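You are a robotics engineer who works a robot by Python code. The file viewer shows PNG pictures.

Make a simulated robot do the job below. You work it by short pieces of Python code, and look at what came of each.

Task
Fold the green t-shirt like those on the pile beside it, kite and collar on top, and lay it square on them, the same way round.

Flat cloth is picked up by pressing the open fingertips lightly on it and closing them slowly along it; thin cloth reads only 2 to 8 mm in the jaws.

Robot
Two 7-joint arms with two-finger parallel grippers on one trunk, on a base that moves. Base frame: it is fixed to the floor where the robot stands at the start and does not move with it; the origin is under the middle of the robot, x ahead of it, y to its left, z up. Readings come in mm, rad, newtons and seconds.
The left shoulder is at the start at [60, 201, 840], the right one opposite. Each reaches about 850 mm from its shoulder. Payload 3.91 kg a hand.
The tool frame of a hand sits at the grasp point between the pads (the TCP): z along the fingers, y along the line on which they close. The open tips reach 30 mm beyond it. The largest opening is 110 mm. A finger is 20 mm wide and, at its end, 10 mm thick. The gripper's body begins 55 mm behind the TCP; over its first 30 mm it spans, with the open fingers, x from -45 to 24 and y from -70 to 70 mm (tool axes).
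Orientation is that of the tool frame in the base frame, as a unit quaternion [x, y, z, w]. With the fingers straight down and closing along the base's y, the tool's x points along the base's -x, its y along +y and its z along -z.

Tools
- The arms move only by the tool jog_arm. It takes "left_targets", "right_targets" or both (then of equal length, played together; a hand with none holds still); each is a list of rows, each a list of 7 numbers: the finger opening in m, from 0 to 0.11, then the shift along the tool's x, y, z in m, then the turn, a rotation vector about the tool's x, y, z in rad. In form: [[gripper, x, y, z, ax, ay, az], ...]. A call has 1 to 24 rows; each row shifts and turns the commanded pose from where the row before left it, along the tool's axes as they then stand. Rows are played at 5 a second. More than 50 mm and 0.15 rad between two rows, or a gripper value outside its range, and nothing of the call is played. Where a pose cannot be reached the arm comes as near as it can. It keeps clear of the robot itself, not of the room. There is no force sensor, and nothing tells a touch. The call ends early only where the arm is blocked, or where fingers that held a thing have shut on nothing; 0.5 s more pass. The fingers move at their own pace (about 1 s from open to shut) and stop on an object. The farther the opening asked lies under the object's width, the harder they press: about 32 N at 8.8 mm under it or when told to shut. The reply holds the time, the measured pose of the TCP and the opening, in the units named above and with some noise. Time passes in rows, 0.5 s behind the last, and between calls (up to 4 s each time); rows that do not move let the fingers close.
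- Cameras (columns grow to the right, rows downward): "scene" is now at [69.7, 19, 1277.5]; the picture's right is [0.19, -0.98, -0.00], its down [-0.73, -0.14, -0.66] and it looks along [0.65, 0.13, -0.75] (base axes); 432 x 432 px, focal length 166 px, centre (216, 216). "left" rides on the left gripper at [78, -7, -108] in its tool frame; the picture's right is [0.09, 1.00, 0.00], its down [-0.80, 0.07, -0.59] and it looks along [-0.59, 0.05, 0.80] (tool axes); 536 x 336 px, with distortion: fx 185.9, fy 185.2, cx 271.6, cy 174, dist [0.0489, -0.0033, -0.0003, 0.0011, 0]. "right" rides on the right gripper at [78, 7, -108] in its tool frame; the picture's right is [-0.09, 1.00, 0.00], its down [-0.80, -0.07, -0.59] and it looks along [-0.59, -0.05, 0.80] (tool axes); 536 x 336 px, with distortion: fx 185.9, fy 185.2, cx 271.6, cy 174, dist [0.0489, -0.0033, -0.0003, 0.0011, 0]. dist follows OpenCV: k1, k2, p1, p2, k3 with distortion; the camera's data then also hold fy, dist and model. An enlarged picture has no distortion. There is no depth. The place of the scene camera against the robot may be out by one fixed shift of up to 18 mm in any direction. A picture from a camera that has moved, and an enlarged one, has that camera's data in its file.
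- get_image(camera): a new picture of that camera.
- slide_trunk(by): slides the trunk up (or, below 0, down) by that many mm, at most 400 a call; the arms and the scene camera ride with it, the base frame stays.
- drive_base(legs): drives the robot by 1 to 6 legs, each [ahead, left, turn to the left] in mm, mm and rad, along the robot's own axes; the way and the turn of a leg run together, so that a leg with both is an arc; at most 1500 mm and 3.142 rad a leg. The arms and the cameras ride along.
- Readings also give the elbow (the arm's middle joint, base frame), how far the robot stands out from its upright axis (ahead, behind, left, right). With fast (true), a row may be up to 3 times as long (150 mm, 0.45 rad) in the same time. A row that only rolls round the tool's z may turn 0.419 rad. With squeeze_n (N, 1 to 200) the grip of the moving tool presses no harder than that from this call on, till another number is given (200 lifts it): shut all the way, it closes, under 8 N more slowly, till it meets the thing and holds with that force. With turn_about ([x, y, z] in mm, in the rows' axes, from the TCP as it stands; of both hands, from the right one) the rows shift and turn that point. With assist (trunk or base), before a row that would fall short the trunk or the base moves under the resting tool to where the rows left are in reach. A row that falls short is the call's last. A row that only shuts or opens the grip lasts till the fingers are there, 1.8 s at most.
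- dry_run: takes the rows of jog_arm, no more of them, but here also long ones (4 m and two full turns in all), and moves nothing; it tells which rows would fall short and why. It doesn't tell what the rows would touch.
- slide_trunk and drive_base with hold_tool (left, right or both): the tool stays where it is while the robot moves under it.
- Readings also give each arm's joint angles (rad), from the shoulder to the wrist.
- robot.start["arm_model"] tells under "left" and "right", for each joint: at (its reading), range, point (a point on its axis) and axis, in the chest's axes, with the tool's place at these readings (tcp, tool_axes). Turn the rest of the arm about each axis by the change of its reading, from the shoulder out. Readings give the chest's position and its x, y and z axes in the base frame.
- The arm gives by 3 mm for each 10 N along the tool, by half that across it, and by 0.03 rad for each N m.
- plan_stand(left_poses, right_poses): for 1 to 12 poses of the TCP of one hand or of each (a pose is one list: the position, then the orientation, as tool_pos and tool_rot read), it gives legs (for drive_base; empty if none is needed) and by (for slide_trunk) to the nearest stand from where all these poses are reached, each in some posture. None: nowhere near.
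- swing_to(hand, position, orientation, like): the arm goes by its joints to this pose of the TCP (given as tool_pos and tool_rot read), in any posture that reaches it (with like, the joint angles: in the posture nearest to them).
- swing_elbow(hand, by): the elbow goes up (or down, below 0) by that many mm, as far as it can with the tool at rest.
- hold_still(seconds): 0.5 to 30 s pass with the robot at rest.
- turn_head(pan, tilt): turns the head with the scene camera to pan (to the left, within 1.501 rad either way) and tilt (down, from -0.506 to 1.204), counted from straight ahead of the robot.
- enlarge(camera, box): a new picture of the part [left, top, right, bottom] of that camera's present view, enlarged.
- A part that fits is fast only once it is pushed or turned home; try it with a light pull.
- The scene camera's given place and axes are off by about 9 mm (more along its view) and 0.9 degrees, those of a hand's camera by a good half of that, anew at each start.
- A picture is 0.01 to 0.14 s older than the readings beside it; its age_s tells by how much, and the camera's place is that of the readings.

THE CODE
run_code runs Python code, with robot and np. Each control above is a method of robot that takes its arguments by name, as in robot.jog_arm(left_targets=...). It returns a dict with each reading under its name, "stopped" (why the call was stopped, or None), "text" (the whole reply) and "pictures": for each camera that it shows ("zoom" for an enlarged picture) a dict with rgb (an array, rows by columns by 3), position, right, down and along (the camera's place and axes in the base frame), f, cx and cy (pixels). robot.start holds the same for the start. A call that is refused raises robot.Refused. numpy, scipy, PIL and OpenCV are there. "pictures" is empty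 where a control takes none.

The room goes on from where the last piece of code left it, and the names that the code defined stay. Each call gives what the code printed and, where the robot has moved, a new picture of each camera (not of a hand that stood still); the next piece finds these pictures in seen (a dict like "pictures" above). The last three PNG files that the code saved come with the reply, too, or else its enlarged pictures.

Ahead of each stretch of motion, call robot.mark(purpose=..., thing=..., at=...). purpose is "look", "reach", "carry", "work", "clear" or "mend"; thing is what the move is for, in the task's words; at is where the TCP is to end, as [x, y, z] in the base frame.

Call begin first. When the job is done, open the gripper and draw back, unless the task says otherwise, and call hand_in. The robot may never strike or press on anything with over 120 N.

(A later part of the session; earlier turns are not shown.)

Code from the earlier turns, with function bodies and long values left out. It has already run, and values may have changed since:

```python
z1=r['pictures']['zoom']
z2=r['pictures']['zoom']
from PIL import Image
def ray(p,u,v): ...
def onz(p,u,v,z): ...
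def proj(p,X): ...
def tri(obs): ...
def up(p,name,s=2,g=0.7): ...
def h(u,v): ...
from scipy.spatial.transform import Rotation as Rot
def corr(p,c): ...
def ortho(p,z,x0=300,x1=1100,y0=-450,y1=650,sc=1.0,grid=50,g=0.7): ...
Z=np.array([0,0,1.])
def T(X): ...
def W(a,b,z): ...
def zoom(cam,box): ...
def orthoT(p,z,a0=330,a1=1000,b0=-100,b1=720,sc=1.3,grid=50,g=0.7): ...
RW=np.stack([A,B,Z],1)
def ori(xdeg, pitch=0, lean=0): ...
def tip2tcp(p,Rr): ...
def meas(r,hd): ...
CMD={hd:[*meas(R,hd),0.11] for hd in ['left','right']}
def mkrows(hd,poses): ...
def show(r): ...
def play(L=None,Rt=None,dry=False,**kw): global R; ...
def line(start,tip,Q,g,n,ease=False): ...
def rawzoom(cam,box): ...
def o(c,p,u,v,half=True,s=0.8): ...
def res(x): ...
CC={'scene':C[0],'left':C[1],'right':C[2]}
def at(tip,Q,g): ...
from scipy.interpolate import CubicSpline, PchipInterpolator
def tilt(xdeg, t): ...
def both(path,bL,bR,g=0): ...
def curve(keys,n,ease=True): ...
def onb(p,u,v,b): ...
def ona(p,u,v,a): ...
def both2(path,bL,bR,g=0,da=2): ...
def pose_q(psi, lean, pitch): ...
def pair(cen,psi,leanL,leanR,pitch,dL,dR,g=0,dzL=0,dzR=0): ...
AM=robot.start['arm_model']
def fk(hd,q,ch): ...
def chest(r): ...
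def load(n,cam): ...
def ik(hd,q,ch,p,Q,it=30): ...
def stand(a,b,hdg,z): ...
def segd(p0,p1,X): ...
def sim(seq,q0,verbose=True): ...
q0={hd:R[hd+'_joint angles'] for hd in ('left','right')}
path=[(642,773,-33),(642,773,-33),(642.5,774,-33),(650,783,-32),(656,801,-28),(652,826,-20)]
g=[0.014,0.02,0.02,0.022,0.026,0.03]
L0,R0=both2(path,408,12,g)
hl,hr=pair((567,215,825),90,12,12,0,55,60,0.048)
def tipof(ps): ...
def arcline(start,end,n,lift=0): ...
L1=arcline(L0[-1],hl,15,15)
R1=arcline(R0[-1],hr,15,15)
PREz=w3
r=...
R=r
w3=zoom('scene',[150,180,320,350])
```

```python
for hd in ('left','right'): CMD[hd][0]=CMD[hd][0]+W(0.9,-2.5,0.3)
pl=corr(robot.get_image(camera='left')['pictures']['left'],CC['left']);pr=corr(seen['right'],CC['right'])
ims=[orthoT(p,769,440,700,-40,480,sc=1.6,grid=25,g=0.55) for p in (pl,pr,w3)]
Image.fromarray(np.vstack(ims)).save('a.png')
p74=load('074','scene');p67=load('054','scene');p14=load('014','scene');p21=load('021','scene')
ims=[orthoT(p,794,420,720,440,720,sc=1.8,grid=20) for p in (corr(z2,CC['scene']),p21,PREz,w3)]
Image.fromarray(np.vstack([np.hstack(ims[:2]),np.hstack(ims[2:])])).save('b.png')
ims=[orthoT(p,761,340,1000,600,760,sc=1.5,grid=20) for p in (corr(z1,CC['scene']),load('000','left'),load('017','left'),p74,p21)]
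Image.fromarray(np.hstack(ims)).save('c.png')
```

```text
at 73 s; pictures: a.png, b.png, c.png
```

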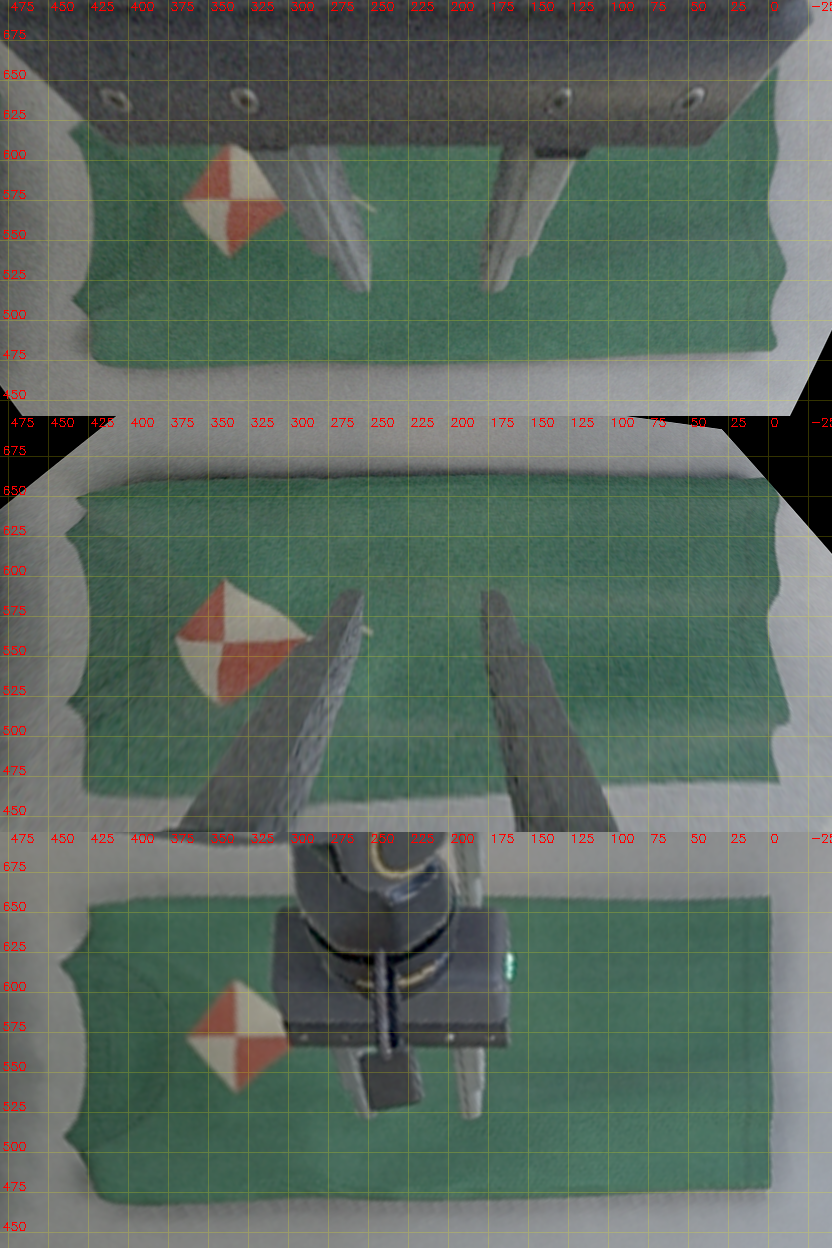

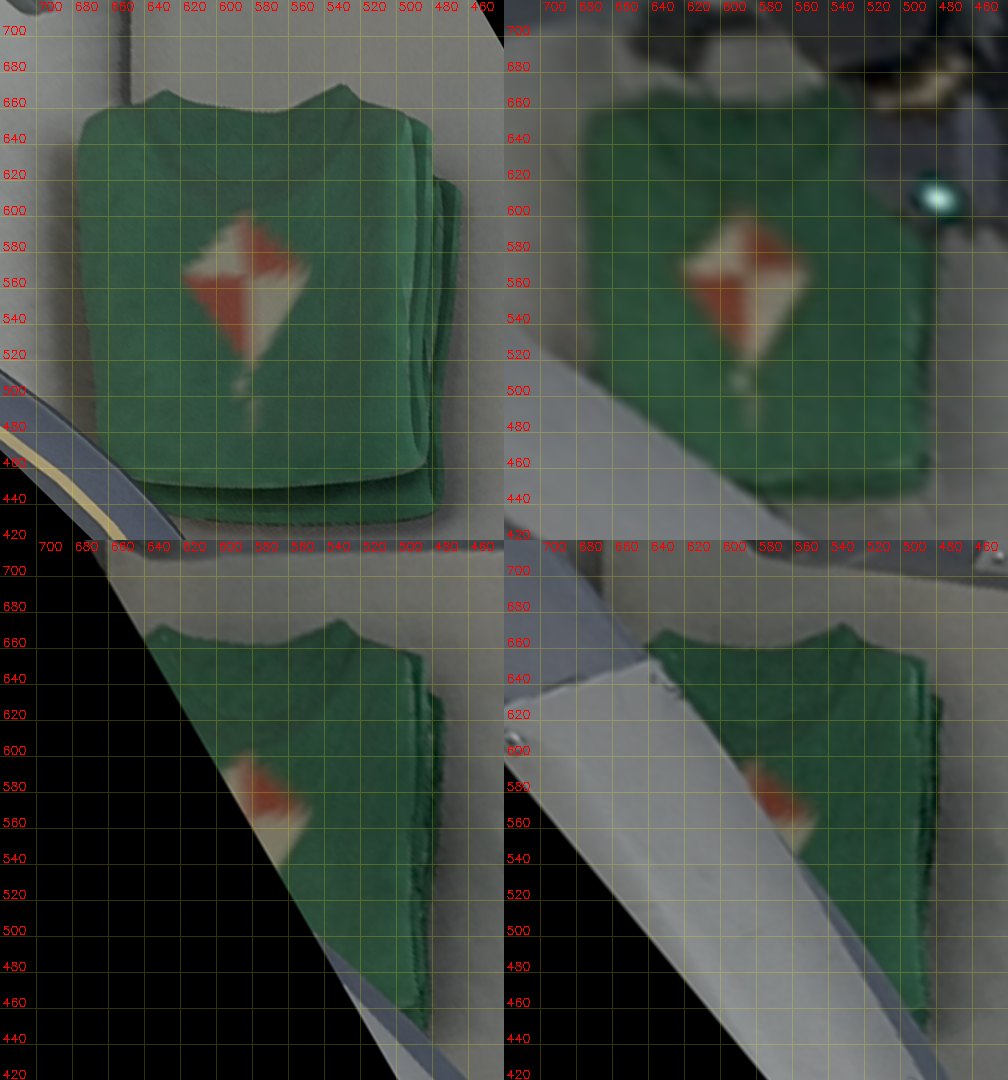

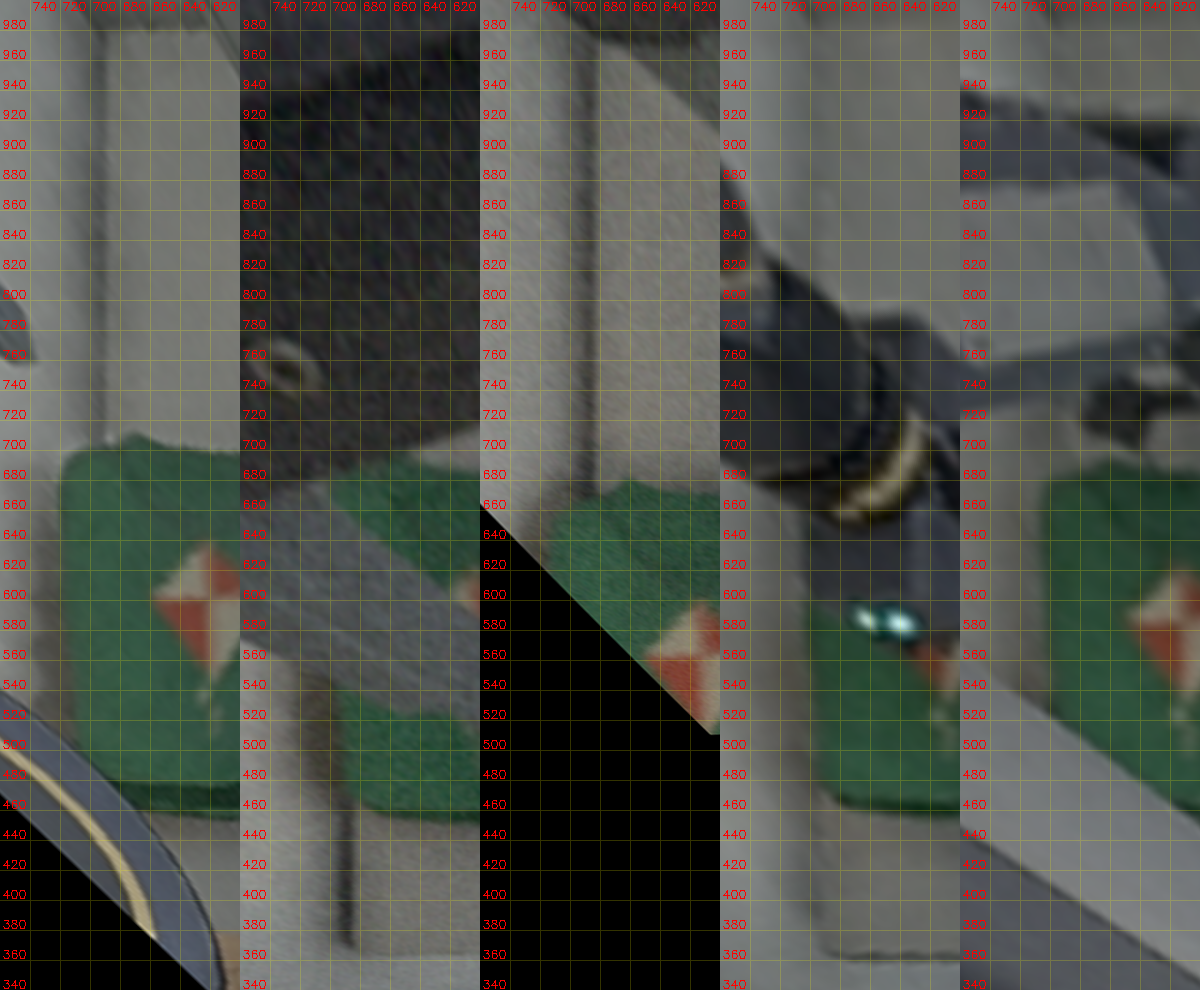

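```python
def pp(z,g=0.048,b=213): return pair((567.5,b,z),90,12,12,0,48,62,g)
l1,r1=pp(780);l2,r2=pp(763.5)
L=line(CMD['left'],tipof(l1),l1[1],0.048,4);L+=line(L[-1],tipof(l2),l2[1],0.048,3)
Rr=line(CMD['right'],tipof(r1),r1[1],0.048,4);Rr+=line(Rr[-1],tipof(r2),r2[1],0.048,3)
if play(L,Rr,dry=True):
    robot.mark(purpose='reach',thing='green t-shirt, middle line',at=list(map(float,L[-1][0])))
    r=play(L,Rr)
    w1=zoom('right',[170,70,380,215]);w2=zoom('left',[170,70,380,215]);w3=zoom('scene',[180,220,290,330])
    up(w1,'a.png',g=0.5);up(w2,'b.png',g=0.5);up(w3,'c.png')
```

```text
dry: every row is in reach
stopped: None t 75.2
left tip [519.2 212.9 765.9] err [-0.3 -0.2  2.5] rot err [-2.9 -2.3  1.2] open 48.1 elbow [ 485.   365.5 1256. ] [-0.152, 1.14, 0.209, 1.826, -0.853, 0.712, 0.866]
right tip [629.  213.2 765.3] err [-0.5  0.2  1.8] rot err [0.9 0.6 3.4] open 47.4 elbow [ 610.2  -31.2 1180. ] [-0.054, 1.36, 0.471, 1.328, -0.862, 1.007, -1.965]
at 75 s; pictures: scene, right, left, a.png, b.png, c.png
```

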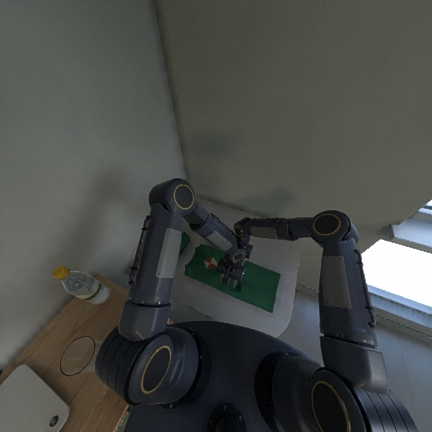

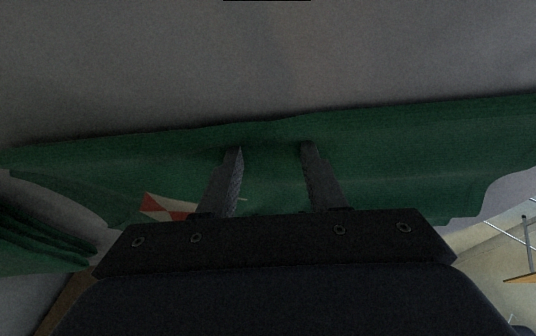

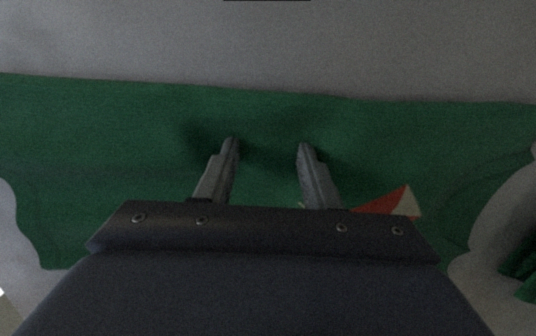

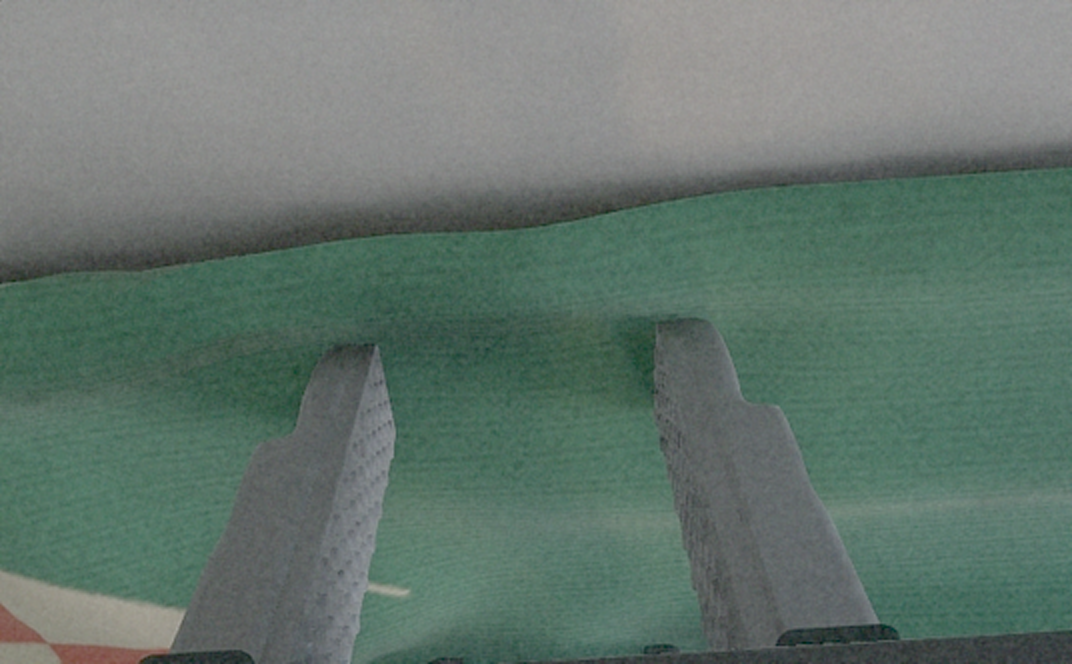

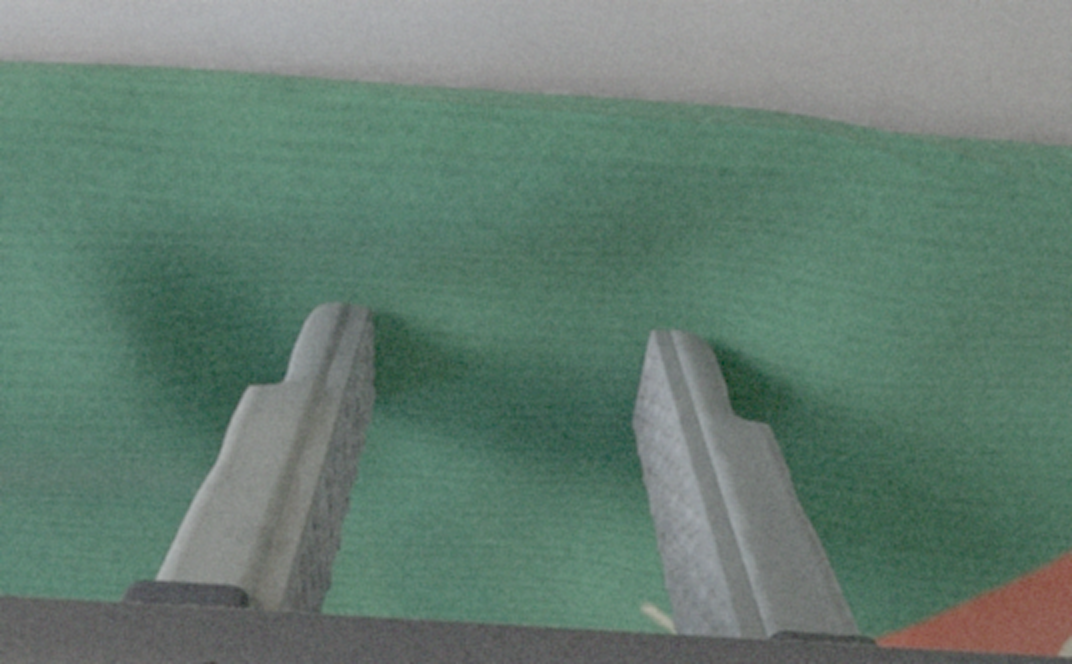

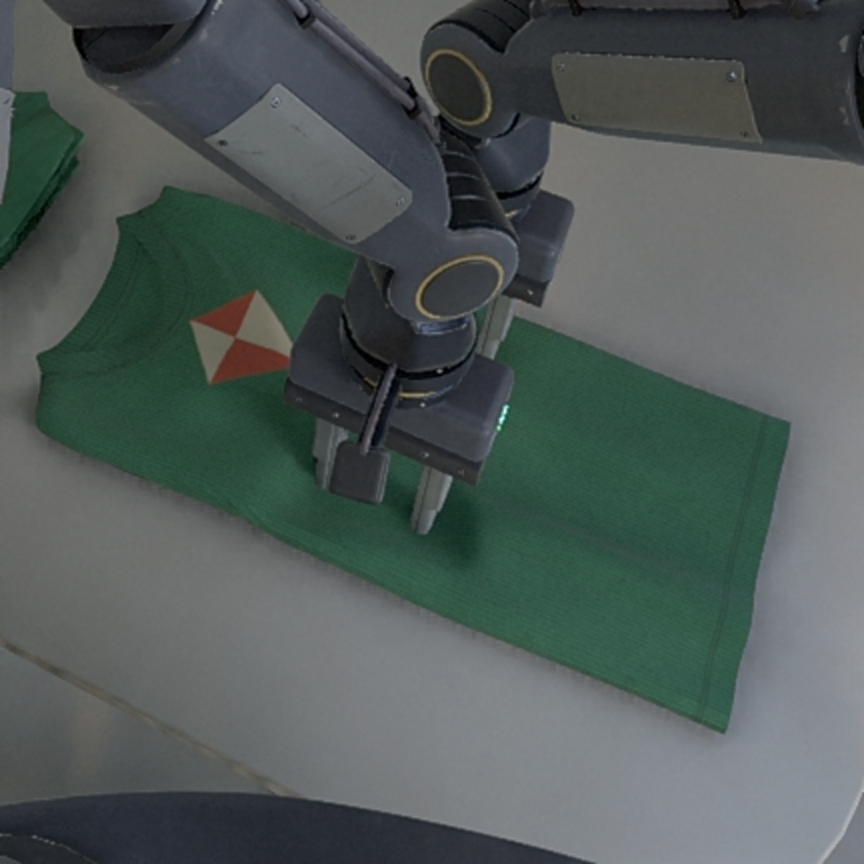

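```python
gs=[0.045,0.04,0.035,0.030,0.025,0.020,0.015,0.010,0.005,0,0]
PP=[pp(763.0,g) for g in gs]
robot.mark(purpose='work',thing='green t-shirt, pinch the middle line',at=list(map(float,PP[-1][0][0])))
r=play([p[0] for p in PP],[p[1] for p in PP])
w1=zoom('right',[170,70,380,215]);w2=zoom('left',[170,70,380,215]);w3=zoom('scene',[180,220,290,330])
up(w1,'a.png',g=0.5);up(w2,'b.png',g=0.5);up(w3,'c.png')
```

```text
stopped: None t 84.0
left tip [520.  212.7 765.9] err [ 0.3 -0.3  3. ] rot err [ 0.7 -4.8  1.6] open 7.8 elbow [ 484.7  366.5 1256. ] [-0.148, 1.138, 0.211, 1.827, -0.853, 0.707, 0.862]
right tip [629.5 213.5 765.3] err [-0.1  0.4  2.3] rot err [3.  0.3 5.2] open 8.1 elbow [ 610.2  -31.2 1180. ] [-0.054, 1.361, 0.471, 1.325, -0.859, 1.009, -1.967]
at 84 s; pictures: scene, right, left, a.png, b.png, c.png
```

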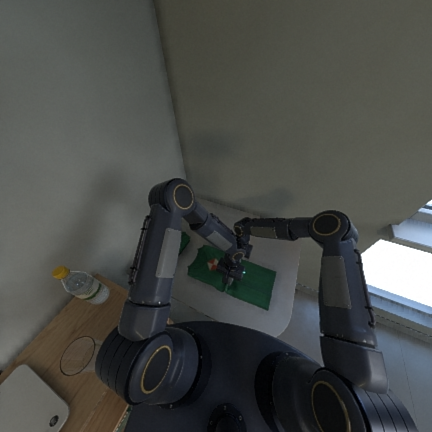

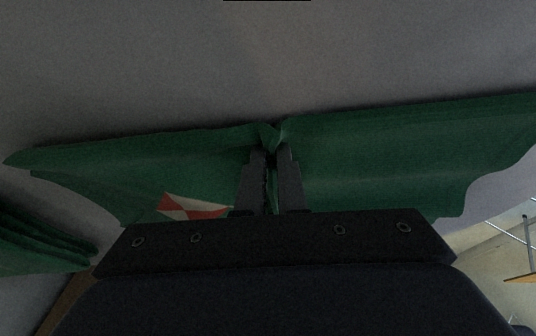

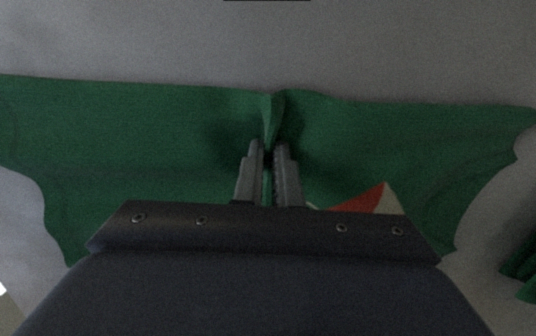

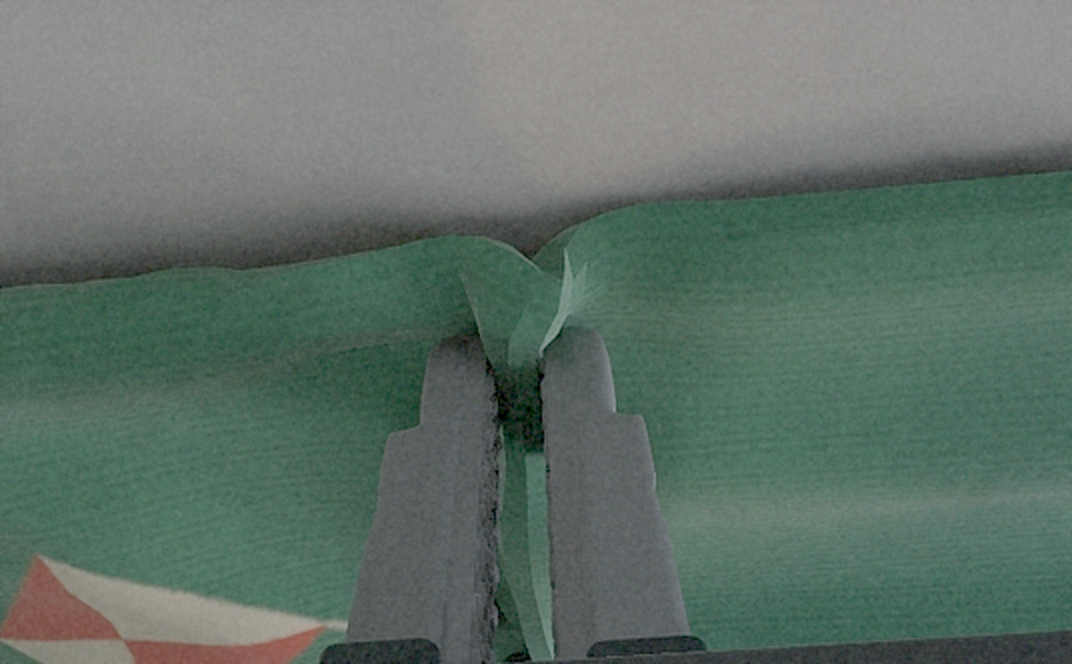

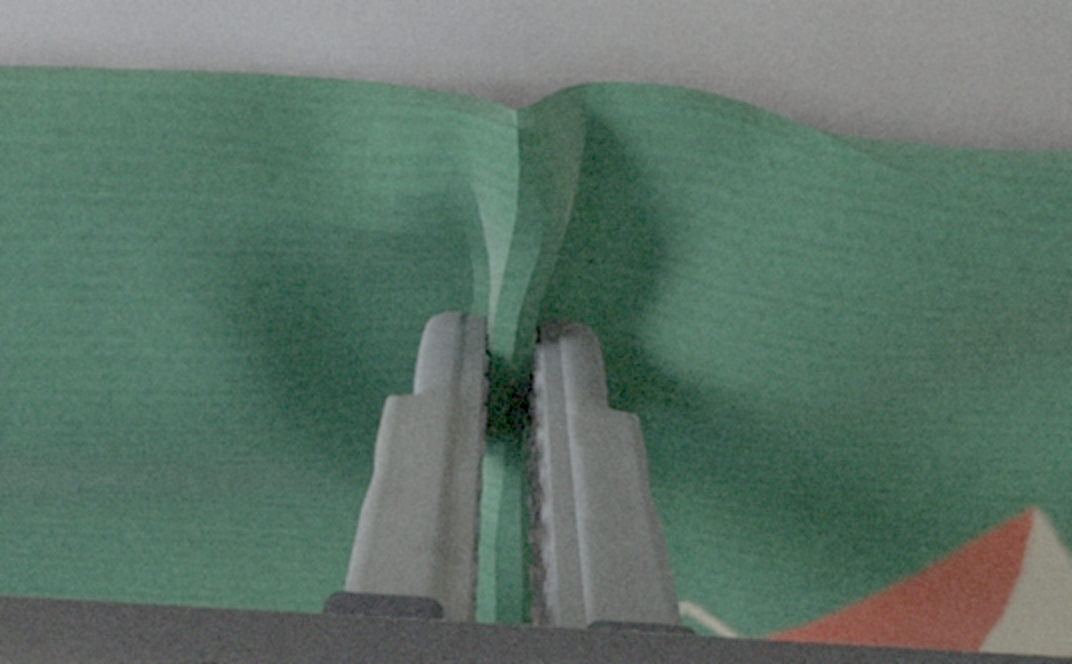

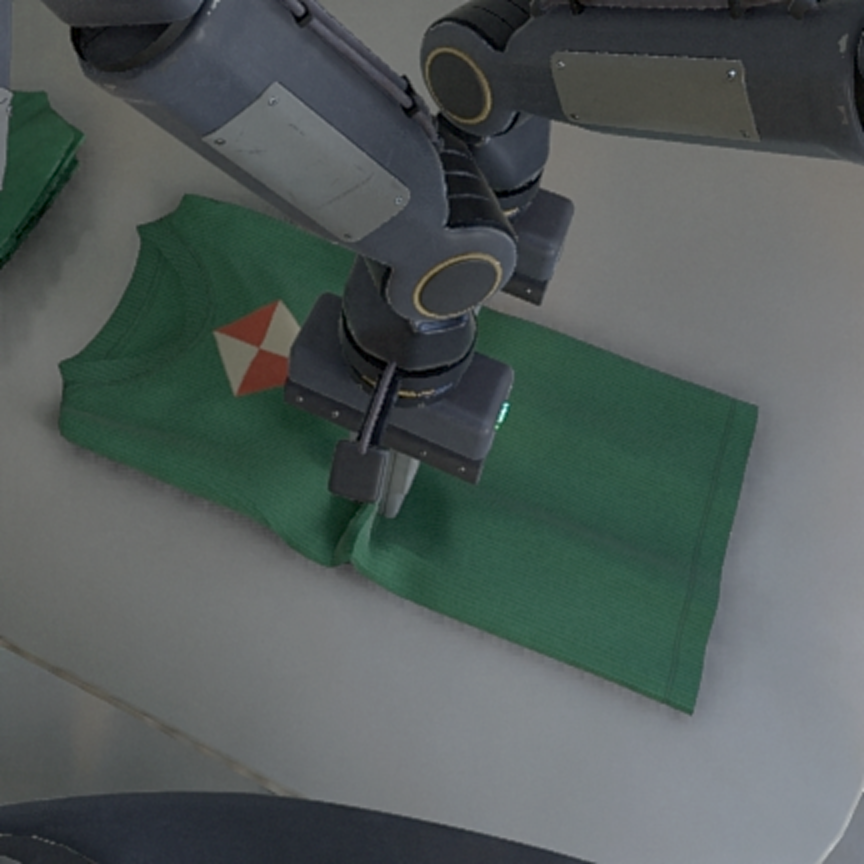

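```python
n=14;s=np.arange(1,n+1)/n;s=0.5*s+0.5*(0.5-0.5*np.cos(np.pi*s))
PP=[pair((567.5,213,763+(1010-763)*x),90,12,12,0,48,62,0) for x in s]
L=[p[0] for p in PP];Rr=[p[1] for p in PP]
if play(L,Rr,dry=True):
    robot.mark(purpose='work',thing='green t-shirt, fold in half',at=list(map(float,L[-1][0])))
    r=play(L,Rr)
    w1=zoom('right',[170,50,380,215]);w2=zoom('left',[170,50,380,215]);w3=zoom('scene',[170,200,290,320])
    up(w1,'a.png',g=0.5);up(w2,'b.png',g=0.5);up(w3,'c.png')
```

```text
dry: every row is in reach
stopped: None t 88.0
left tip [ 518.5  213.7 1009.7] err [-1.1  0.6 -0.2] rot err [-1.  -2.6  1.4] open 7.4 elbow [ 357.5  401.1 1379. ] [-0.145, 0.599, 0.506, 1.806, -0.494, 1.267, 0.686]
right tip [ 628.5  214.1 1009.1] err [-1.   1.1 -0.9] rot err [0.9 0.6 3.4] open 7.8 elbow [ 559.2  -69.1 1306. ] [-0.14, 0.946, 0.649, 1.304, -0.625, 1.44, -1.99]
at 89 s; pictures: scene, right, left, a.png, b.png, c.png
```

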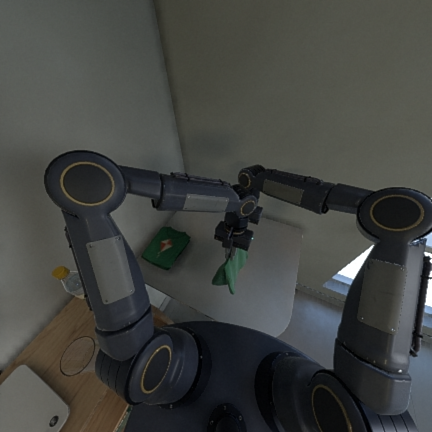

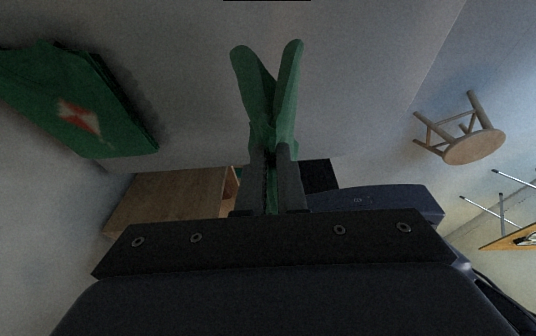

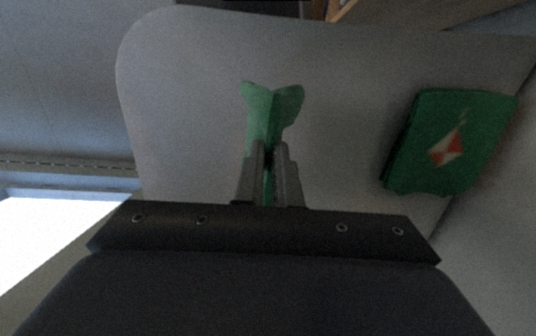

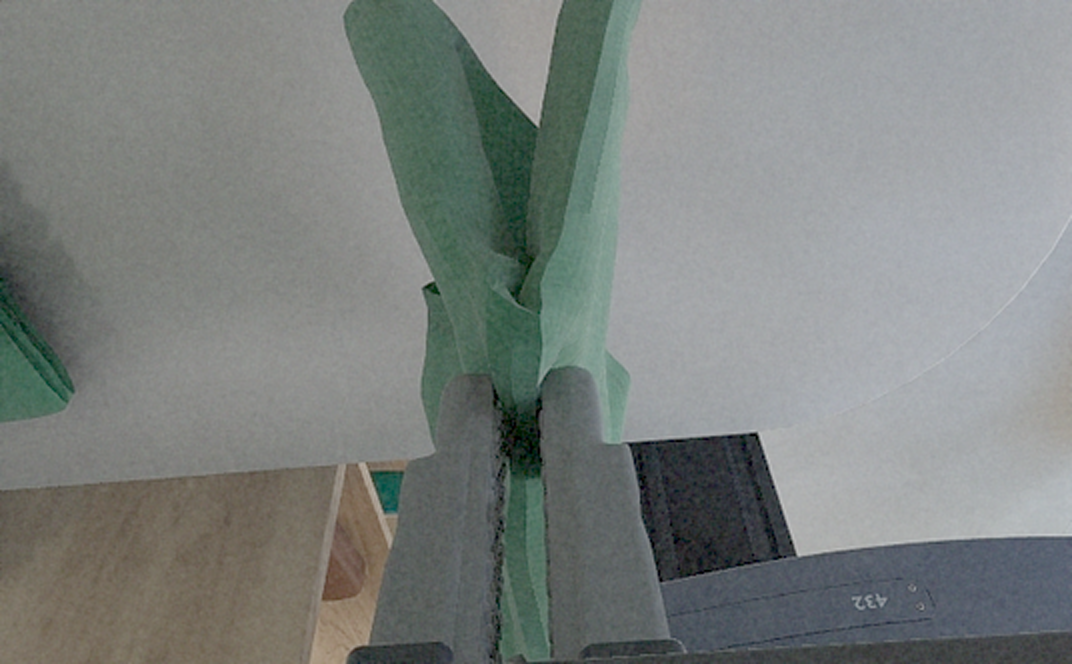

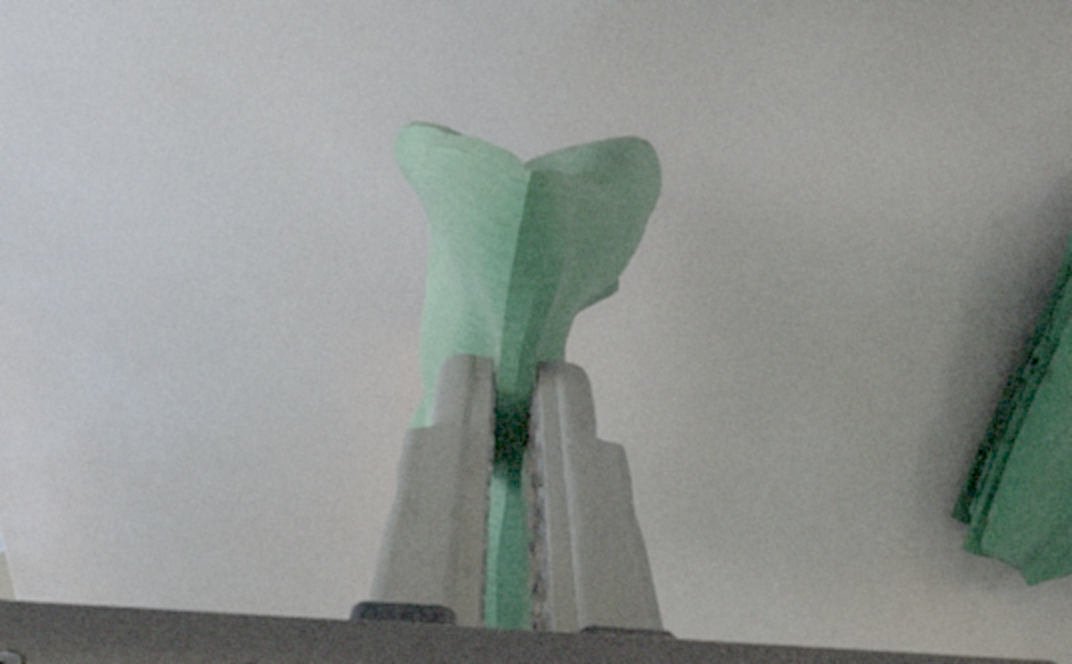

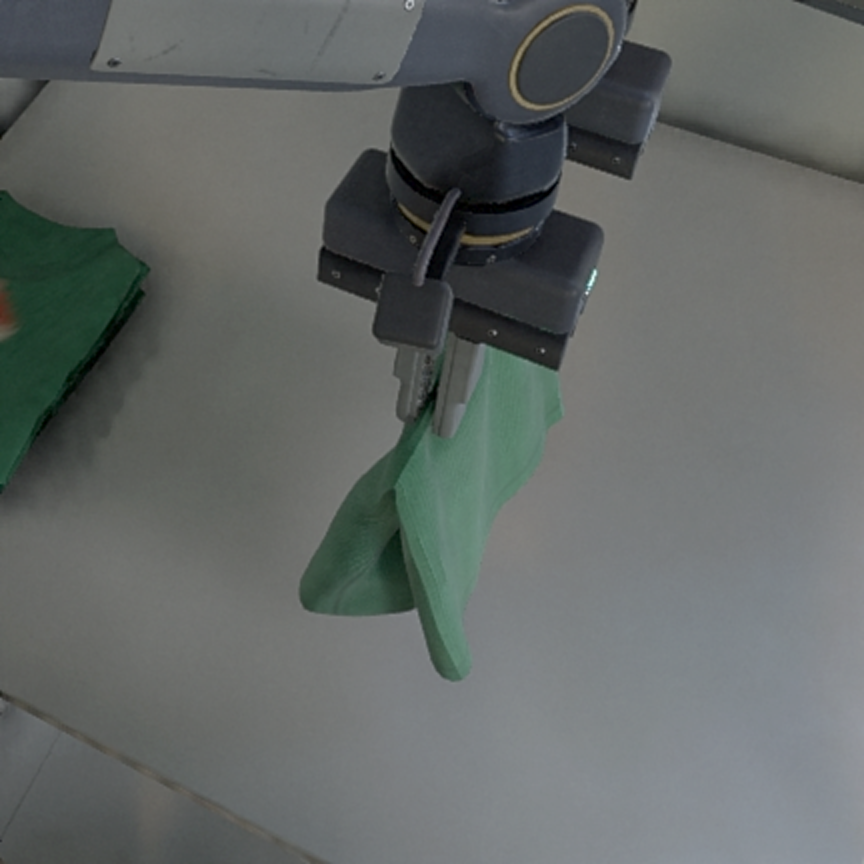

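```python
for n,ob in {'collar near':[(w3,*h(312,605)),(w2,*h(640,143))],'hem near':[(w3,*h(455,678)),(w2,*h(412,126))],'apex near':[(w3,*h(396,488)),(w2,*h(528,170))]}.items():
    X,e=tri(ob);print(n,T(X),e)
pr=corr(seen['right'],CC['right']);pl=corr(seen['left'],CC['left'])
X,e=tri([(w3,*h(563,415)),(pr,299,40)]);print('hem far',T(X),e)
for z in (790,810,830):print(z,T(onz(pr,237,46,z)),T(onz(pr,297,40,z)),T(onz(w2,*h(640,138),z)),T(onz(w2,*h(412,123),z)))
w4=zoom('scene',[135,215,200,280]);w5=zoom('left',[370,70,536,210]);w6=zoom('right',[190,20,350,170])
Image.fromarray(np.hstack([orthoT(p,794,420,720,440,720,sc=1.8,grid=20) for p in (w4,w5)])).save('a.png')
up(w6,'b.png',g=0.5);up(zoom('scene',[200,240,260,300]),'c.png')
```

```text
collar near [465.7 259.9 832.8] [1.8, 1.8]
hem near [467.4 169.2 815.3] [0.8, 0.8]
apex near [ 474.7  212.5 1015.7] [0.4, 0.4]
hem far [653.7 165.7 810.6] [3.2, 3.2]
790 [649.2 259.9 790. ] [648.  169.3 790. ] [462.9 268.3 790. ] [465.6 167.1 790. ]
810 [654.4 256.7 810. ] [653.3 171.5 810. ] [463.3 265.1 810. ] [465.9 169.3 810. ]
830 [659.6 253.5 830. ] [658.5 173.7 830. ] [463.8 261.9 830. ] [466.2 171.5 830. ]
at 89 s; pictures: a.png, b.png, c.png
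```

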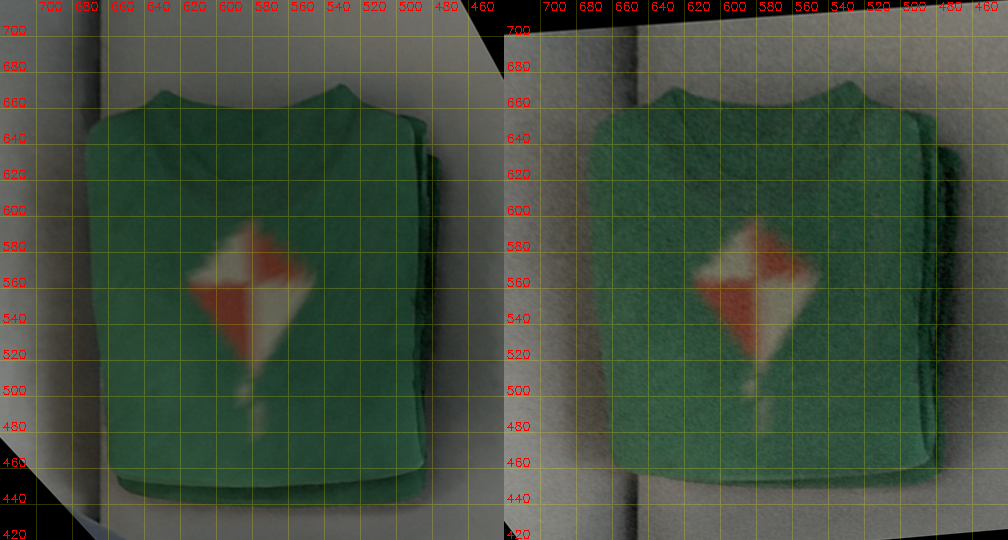

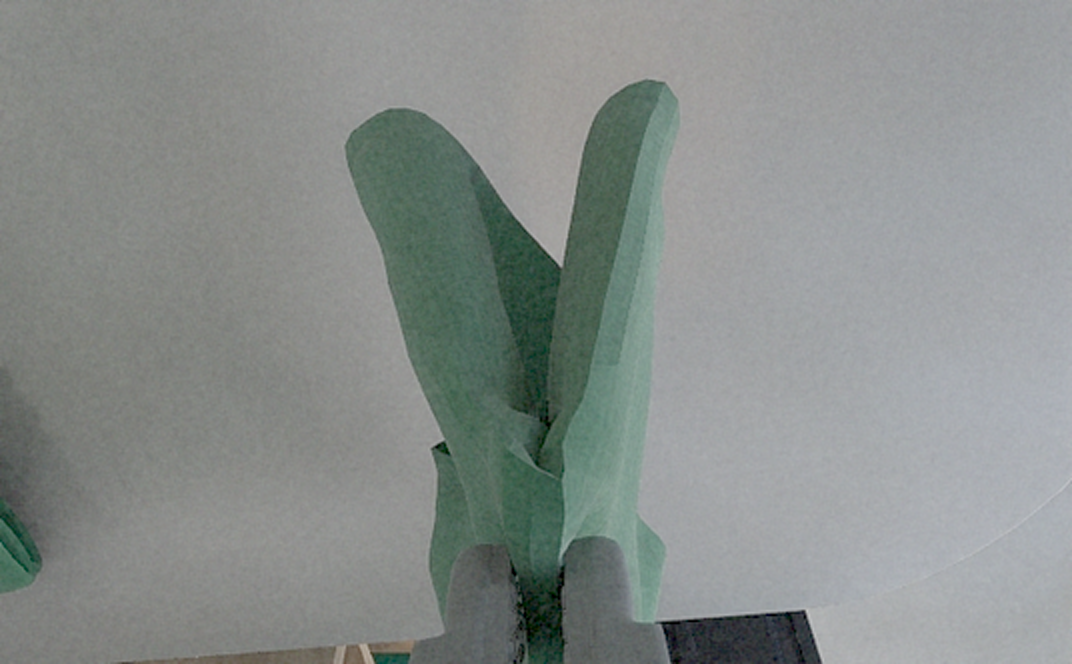

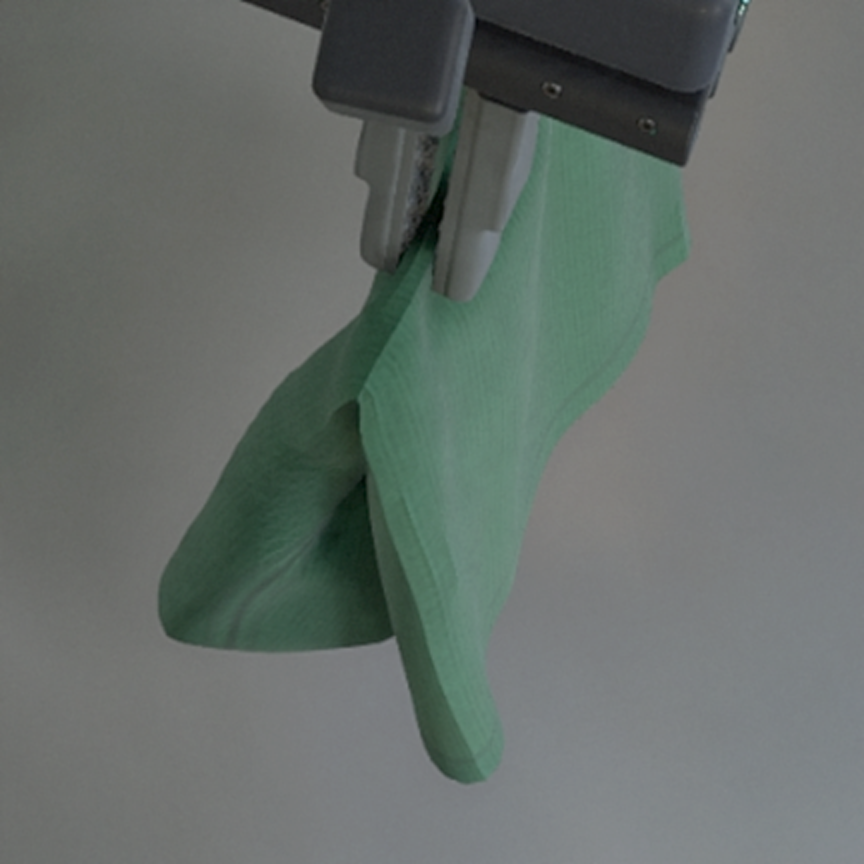

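```python
def pcurve(keys,n,ease=True,g=0):
    K=np.array(keys,float);d=np.r_[0,np.cumsum(np.linalg.norm(np.diff(K[:,:3],axis=0),axis=1))];f=PchipInterpolator(d/d[-1],K)
    s=np.arange(1,n+1)/n
    if ease:s=0.4*s+0.6*(0.5-0.5*np.cos(np.pi*s))
    V=f(s);PP=[pair(v[:3],v[3],v[4],v[5],v[6],48,62,g) for v in V]
    return [p[0] for p in PP],[p[1] for p in PP],V
Lc,Rc,Vc=pcurve([(567.5,213,1010,90,12,12,0),(605,300,1022,65,13,13,5),(650,400,1024,38,16,17,13),(692,495,1020,13,21,22,22),(712,566,1003,0,23,24,27)],22)
Ld,Rd,Vd=pcurve([(712,566,1003,0,23,24,27),(690,568,991,0,23,24,27),(655,570,987,0,23,24,27),(615,571,972,0,23,24,27),(570,572,935,0,23,24,27),(525,573,880,0,23,24,27),(490,573,835,0,23,24,28),(466,573,811,0,23,24,28)],22)
ch=chest(R);q0={hd:R[hd+'_joint angles'] for hd in ('left','right')}
seq=[(str(v[:3].round()) if i%4==1 else '',ch,(l,r_)) for i,(v,l,r_) in enumerate(zip(np.vstack([Vc,Vd]),Lc+Ld,Rc+Rd))];seq[-1]=('end',)+seq[-1][1:]
sim(seq,q0)
def wallb(ps): return max(T(ps[0]+ps[1].apply(v))[1] for v in [(101,15,-118),(101,-22,-118),(90,15,-99),(90,-22,-99),(24,70,-55),(24,-70,-55),(10,10,30)])
print([round(wallb(l)) for l in Lc+Ld])
play(Lc,Rc,dry=True)
play([Lc[5],Lc[11],Lc[16],Lc[-1]]+Ld[1::2],[Rc[5],Rc[11],Rc[16],Rc[-1]]+Rd[1::2],dry=True)
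```

```text
[ 575.  230. 1013.]: l e=0 el=[ 359.  407. 1376.] j4=1.77 j6=1.31 j7=0.57 bot=290 shelf=319 | r e=0 el=[ 561.  -63. 1303.] j4=1.25 j6=1.44 j7=-1.94 bot=604 shelf=412 | 
[ 600.  288. 1021.]: l e=0 el=[ 354.  424. 1371.] j4=1.70 j6=1.41 j7=0.20 bot=282 shelf=319 | r e=0 el=[ 562.  -46. 1298.] j4=1.14 j6=1.37 j7=-1.71 bot=608 shelf=419 | 
[ 635.  367. 1024.]: l e=0 el=[ 350.  444. 1363.] j4=1.62 j6=1.39 j7=-0.25 bot=271 shelf=344 | r e=0 el=[ 559.  -22. 1294.] j4=1.07 j6=1.18 j7=-1.37 bot=593 shelf=424 | 
[ 674.  451. 1023.]: l e=0 el=[ 342.  466. 1353.] j4=1.56 j6=1.19 j7=-0.68 bot=256 shelf=387 | r e=0 el=[ 541.   17. 1298.] j4=1.04 j6=0.91 j7=-0.94 bot=542 shelf=429 | 
[ 701.  522. 1016.]: l e=0 el=[ 332.  492. 1338.] j4=1.50 j6=0.92 j7=-0.98 bot=237 shelf=416 | r e=0 el=[ 509.   81. 1285.] j4=0.90 j6=0.78 j7=-0.55 bot=473 shelf=429 | 
[ 712.  566. 1003.]: l e=0 el=[ 328.  512. 1321.] j4=1.44 j6=0.76 j7=-1.16 bot=219 shelf=398 | r e=0 el=[ 487.  129. 1252.] j4=0.69 j6=0.82 j7=-0.39 bot=429 shelf=419 | 
[677. 569. 989.]: l e=0 el=[ 306.  512. 1334.] j4=1.58 j6=0.68 j7=-1.10 bot=222 shelf=382 | r e=0 el=[ 472.  132. 1268.] j4=0.83 j6=0.75 j7=-0.27 bot=395 shelf=382 | 
[614. 571. 972.]: l e=0 el=[ 270.  505. 1355.] j4=1.79 j6=0.54 j7=-0.98 bot=224 shelf=320 | r e=0 el=[ 439.  139. 1290.] j4=1.02 j6=0.66 j7=-0.06 bot=340 shelf=319 | 
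[557. 572. 920.]: l e=0 el=[ 259.  511. 1353.] j4=1.98 j6=0.41 j7=-0.59 bot=184 shelf=244 | r e=0 el=[ 400.  162. 1285.] j4=1.16 j6=0.53 j7=0.17 bot=291 shelf=244 | 
[512. 573. 862.]: l e=0 el=[ 243.  550. 1316.] j4=2.08 j6=0.48 j7=-0.21 bot=128 shelf=176 | r e=0 el=[ 358.  190. 1262.] j4=1.21 j6=0.43 j7=0.37 bot=259 shelf=176 | 
[477. 573. 822.]: l e=0 el=[ 219.  579. 1278.] j4=2.13 j6=0.56 j7=-0.08 bot=81 shelf=125 | r e=0 el=[ 320.  208. 1237.] j4=1.22 j6=0.37 j7=0.52 bot=237 shelf=126 | 
end: l e=0 el=[ 211.  586. 1268.] j4=2.14 j6=0.58 j7=-0.06 bot=68 shelf=110 | r e=0 el=[ 309.  212. 1230.] j4=1.21 j6=0.36 j7=0.56 bot=230 shelf=111 | 
[292, 303, 316, 332, 348, 366, 384, 403, 421, 440, 458, 479, 501, 523, 544, 564, 583, 601, 616, 629, 640, 649, 650, 650, 651, 652, 653, 653, 654, 654, 655, 655, 655, 655, 656, 656, 656, 656, 656, 656, 656, 656, 656, 656]
dry: every row is in reach
dry: every row is in reach
at 89 s; pictures: scene
```

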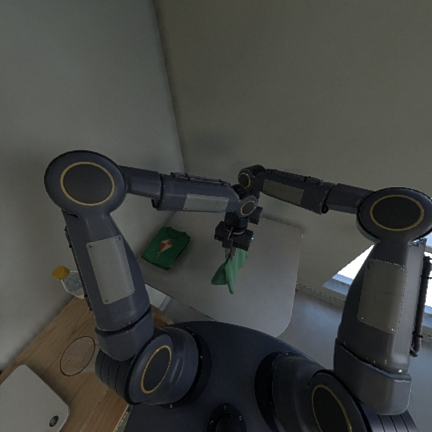

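```python
robot.mark(purpose='carry',thing='green t-shirt to the pile',at=list(map(float,Ld[-1][0])))
r=play(Lc,Rc)
w1=zoom('right',[120,20,420,215]);w2=zoom('left',[120,0,420,215]);w3=zoom('scene',[110,160,230,280])
up(w1,'a.png',g=0.5);up(w2,'b.png',g=0.5);up(w3,'c.png')
```

```text
stopped: None t 94.5
left tip [ 712.1  613.5 1004.1] err [ 0.  -0.5  1.1] rot err [-3.6  0.4 -1.3] open 6.7 elbow [ 325.4  510.5 1324. ] [0.49, 0.661, 0.482, 1.449, -1.295, 0.759, -1.15]
right tip [ 712.7  504.7 1002.5] err [ 0.7  0.8 -0.4] rot err [0.8 4.2 5.7] open 7.0 elbow [ 486.  128. 1254.] [-0.717, 1.34, 0.157, 0.695, -0.709, 0.819, -0.379]
at 95 s; pictures: scene, right, left, a.png, b.png, c.png
```

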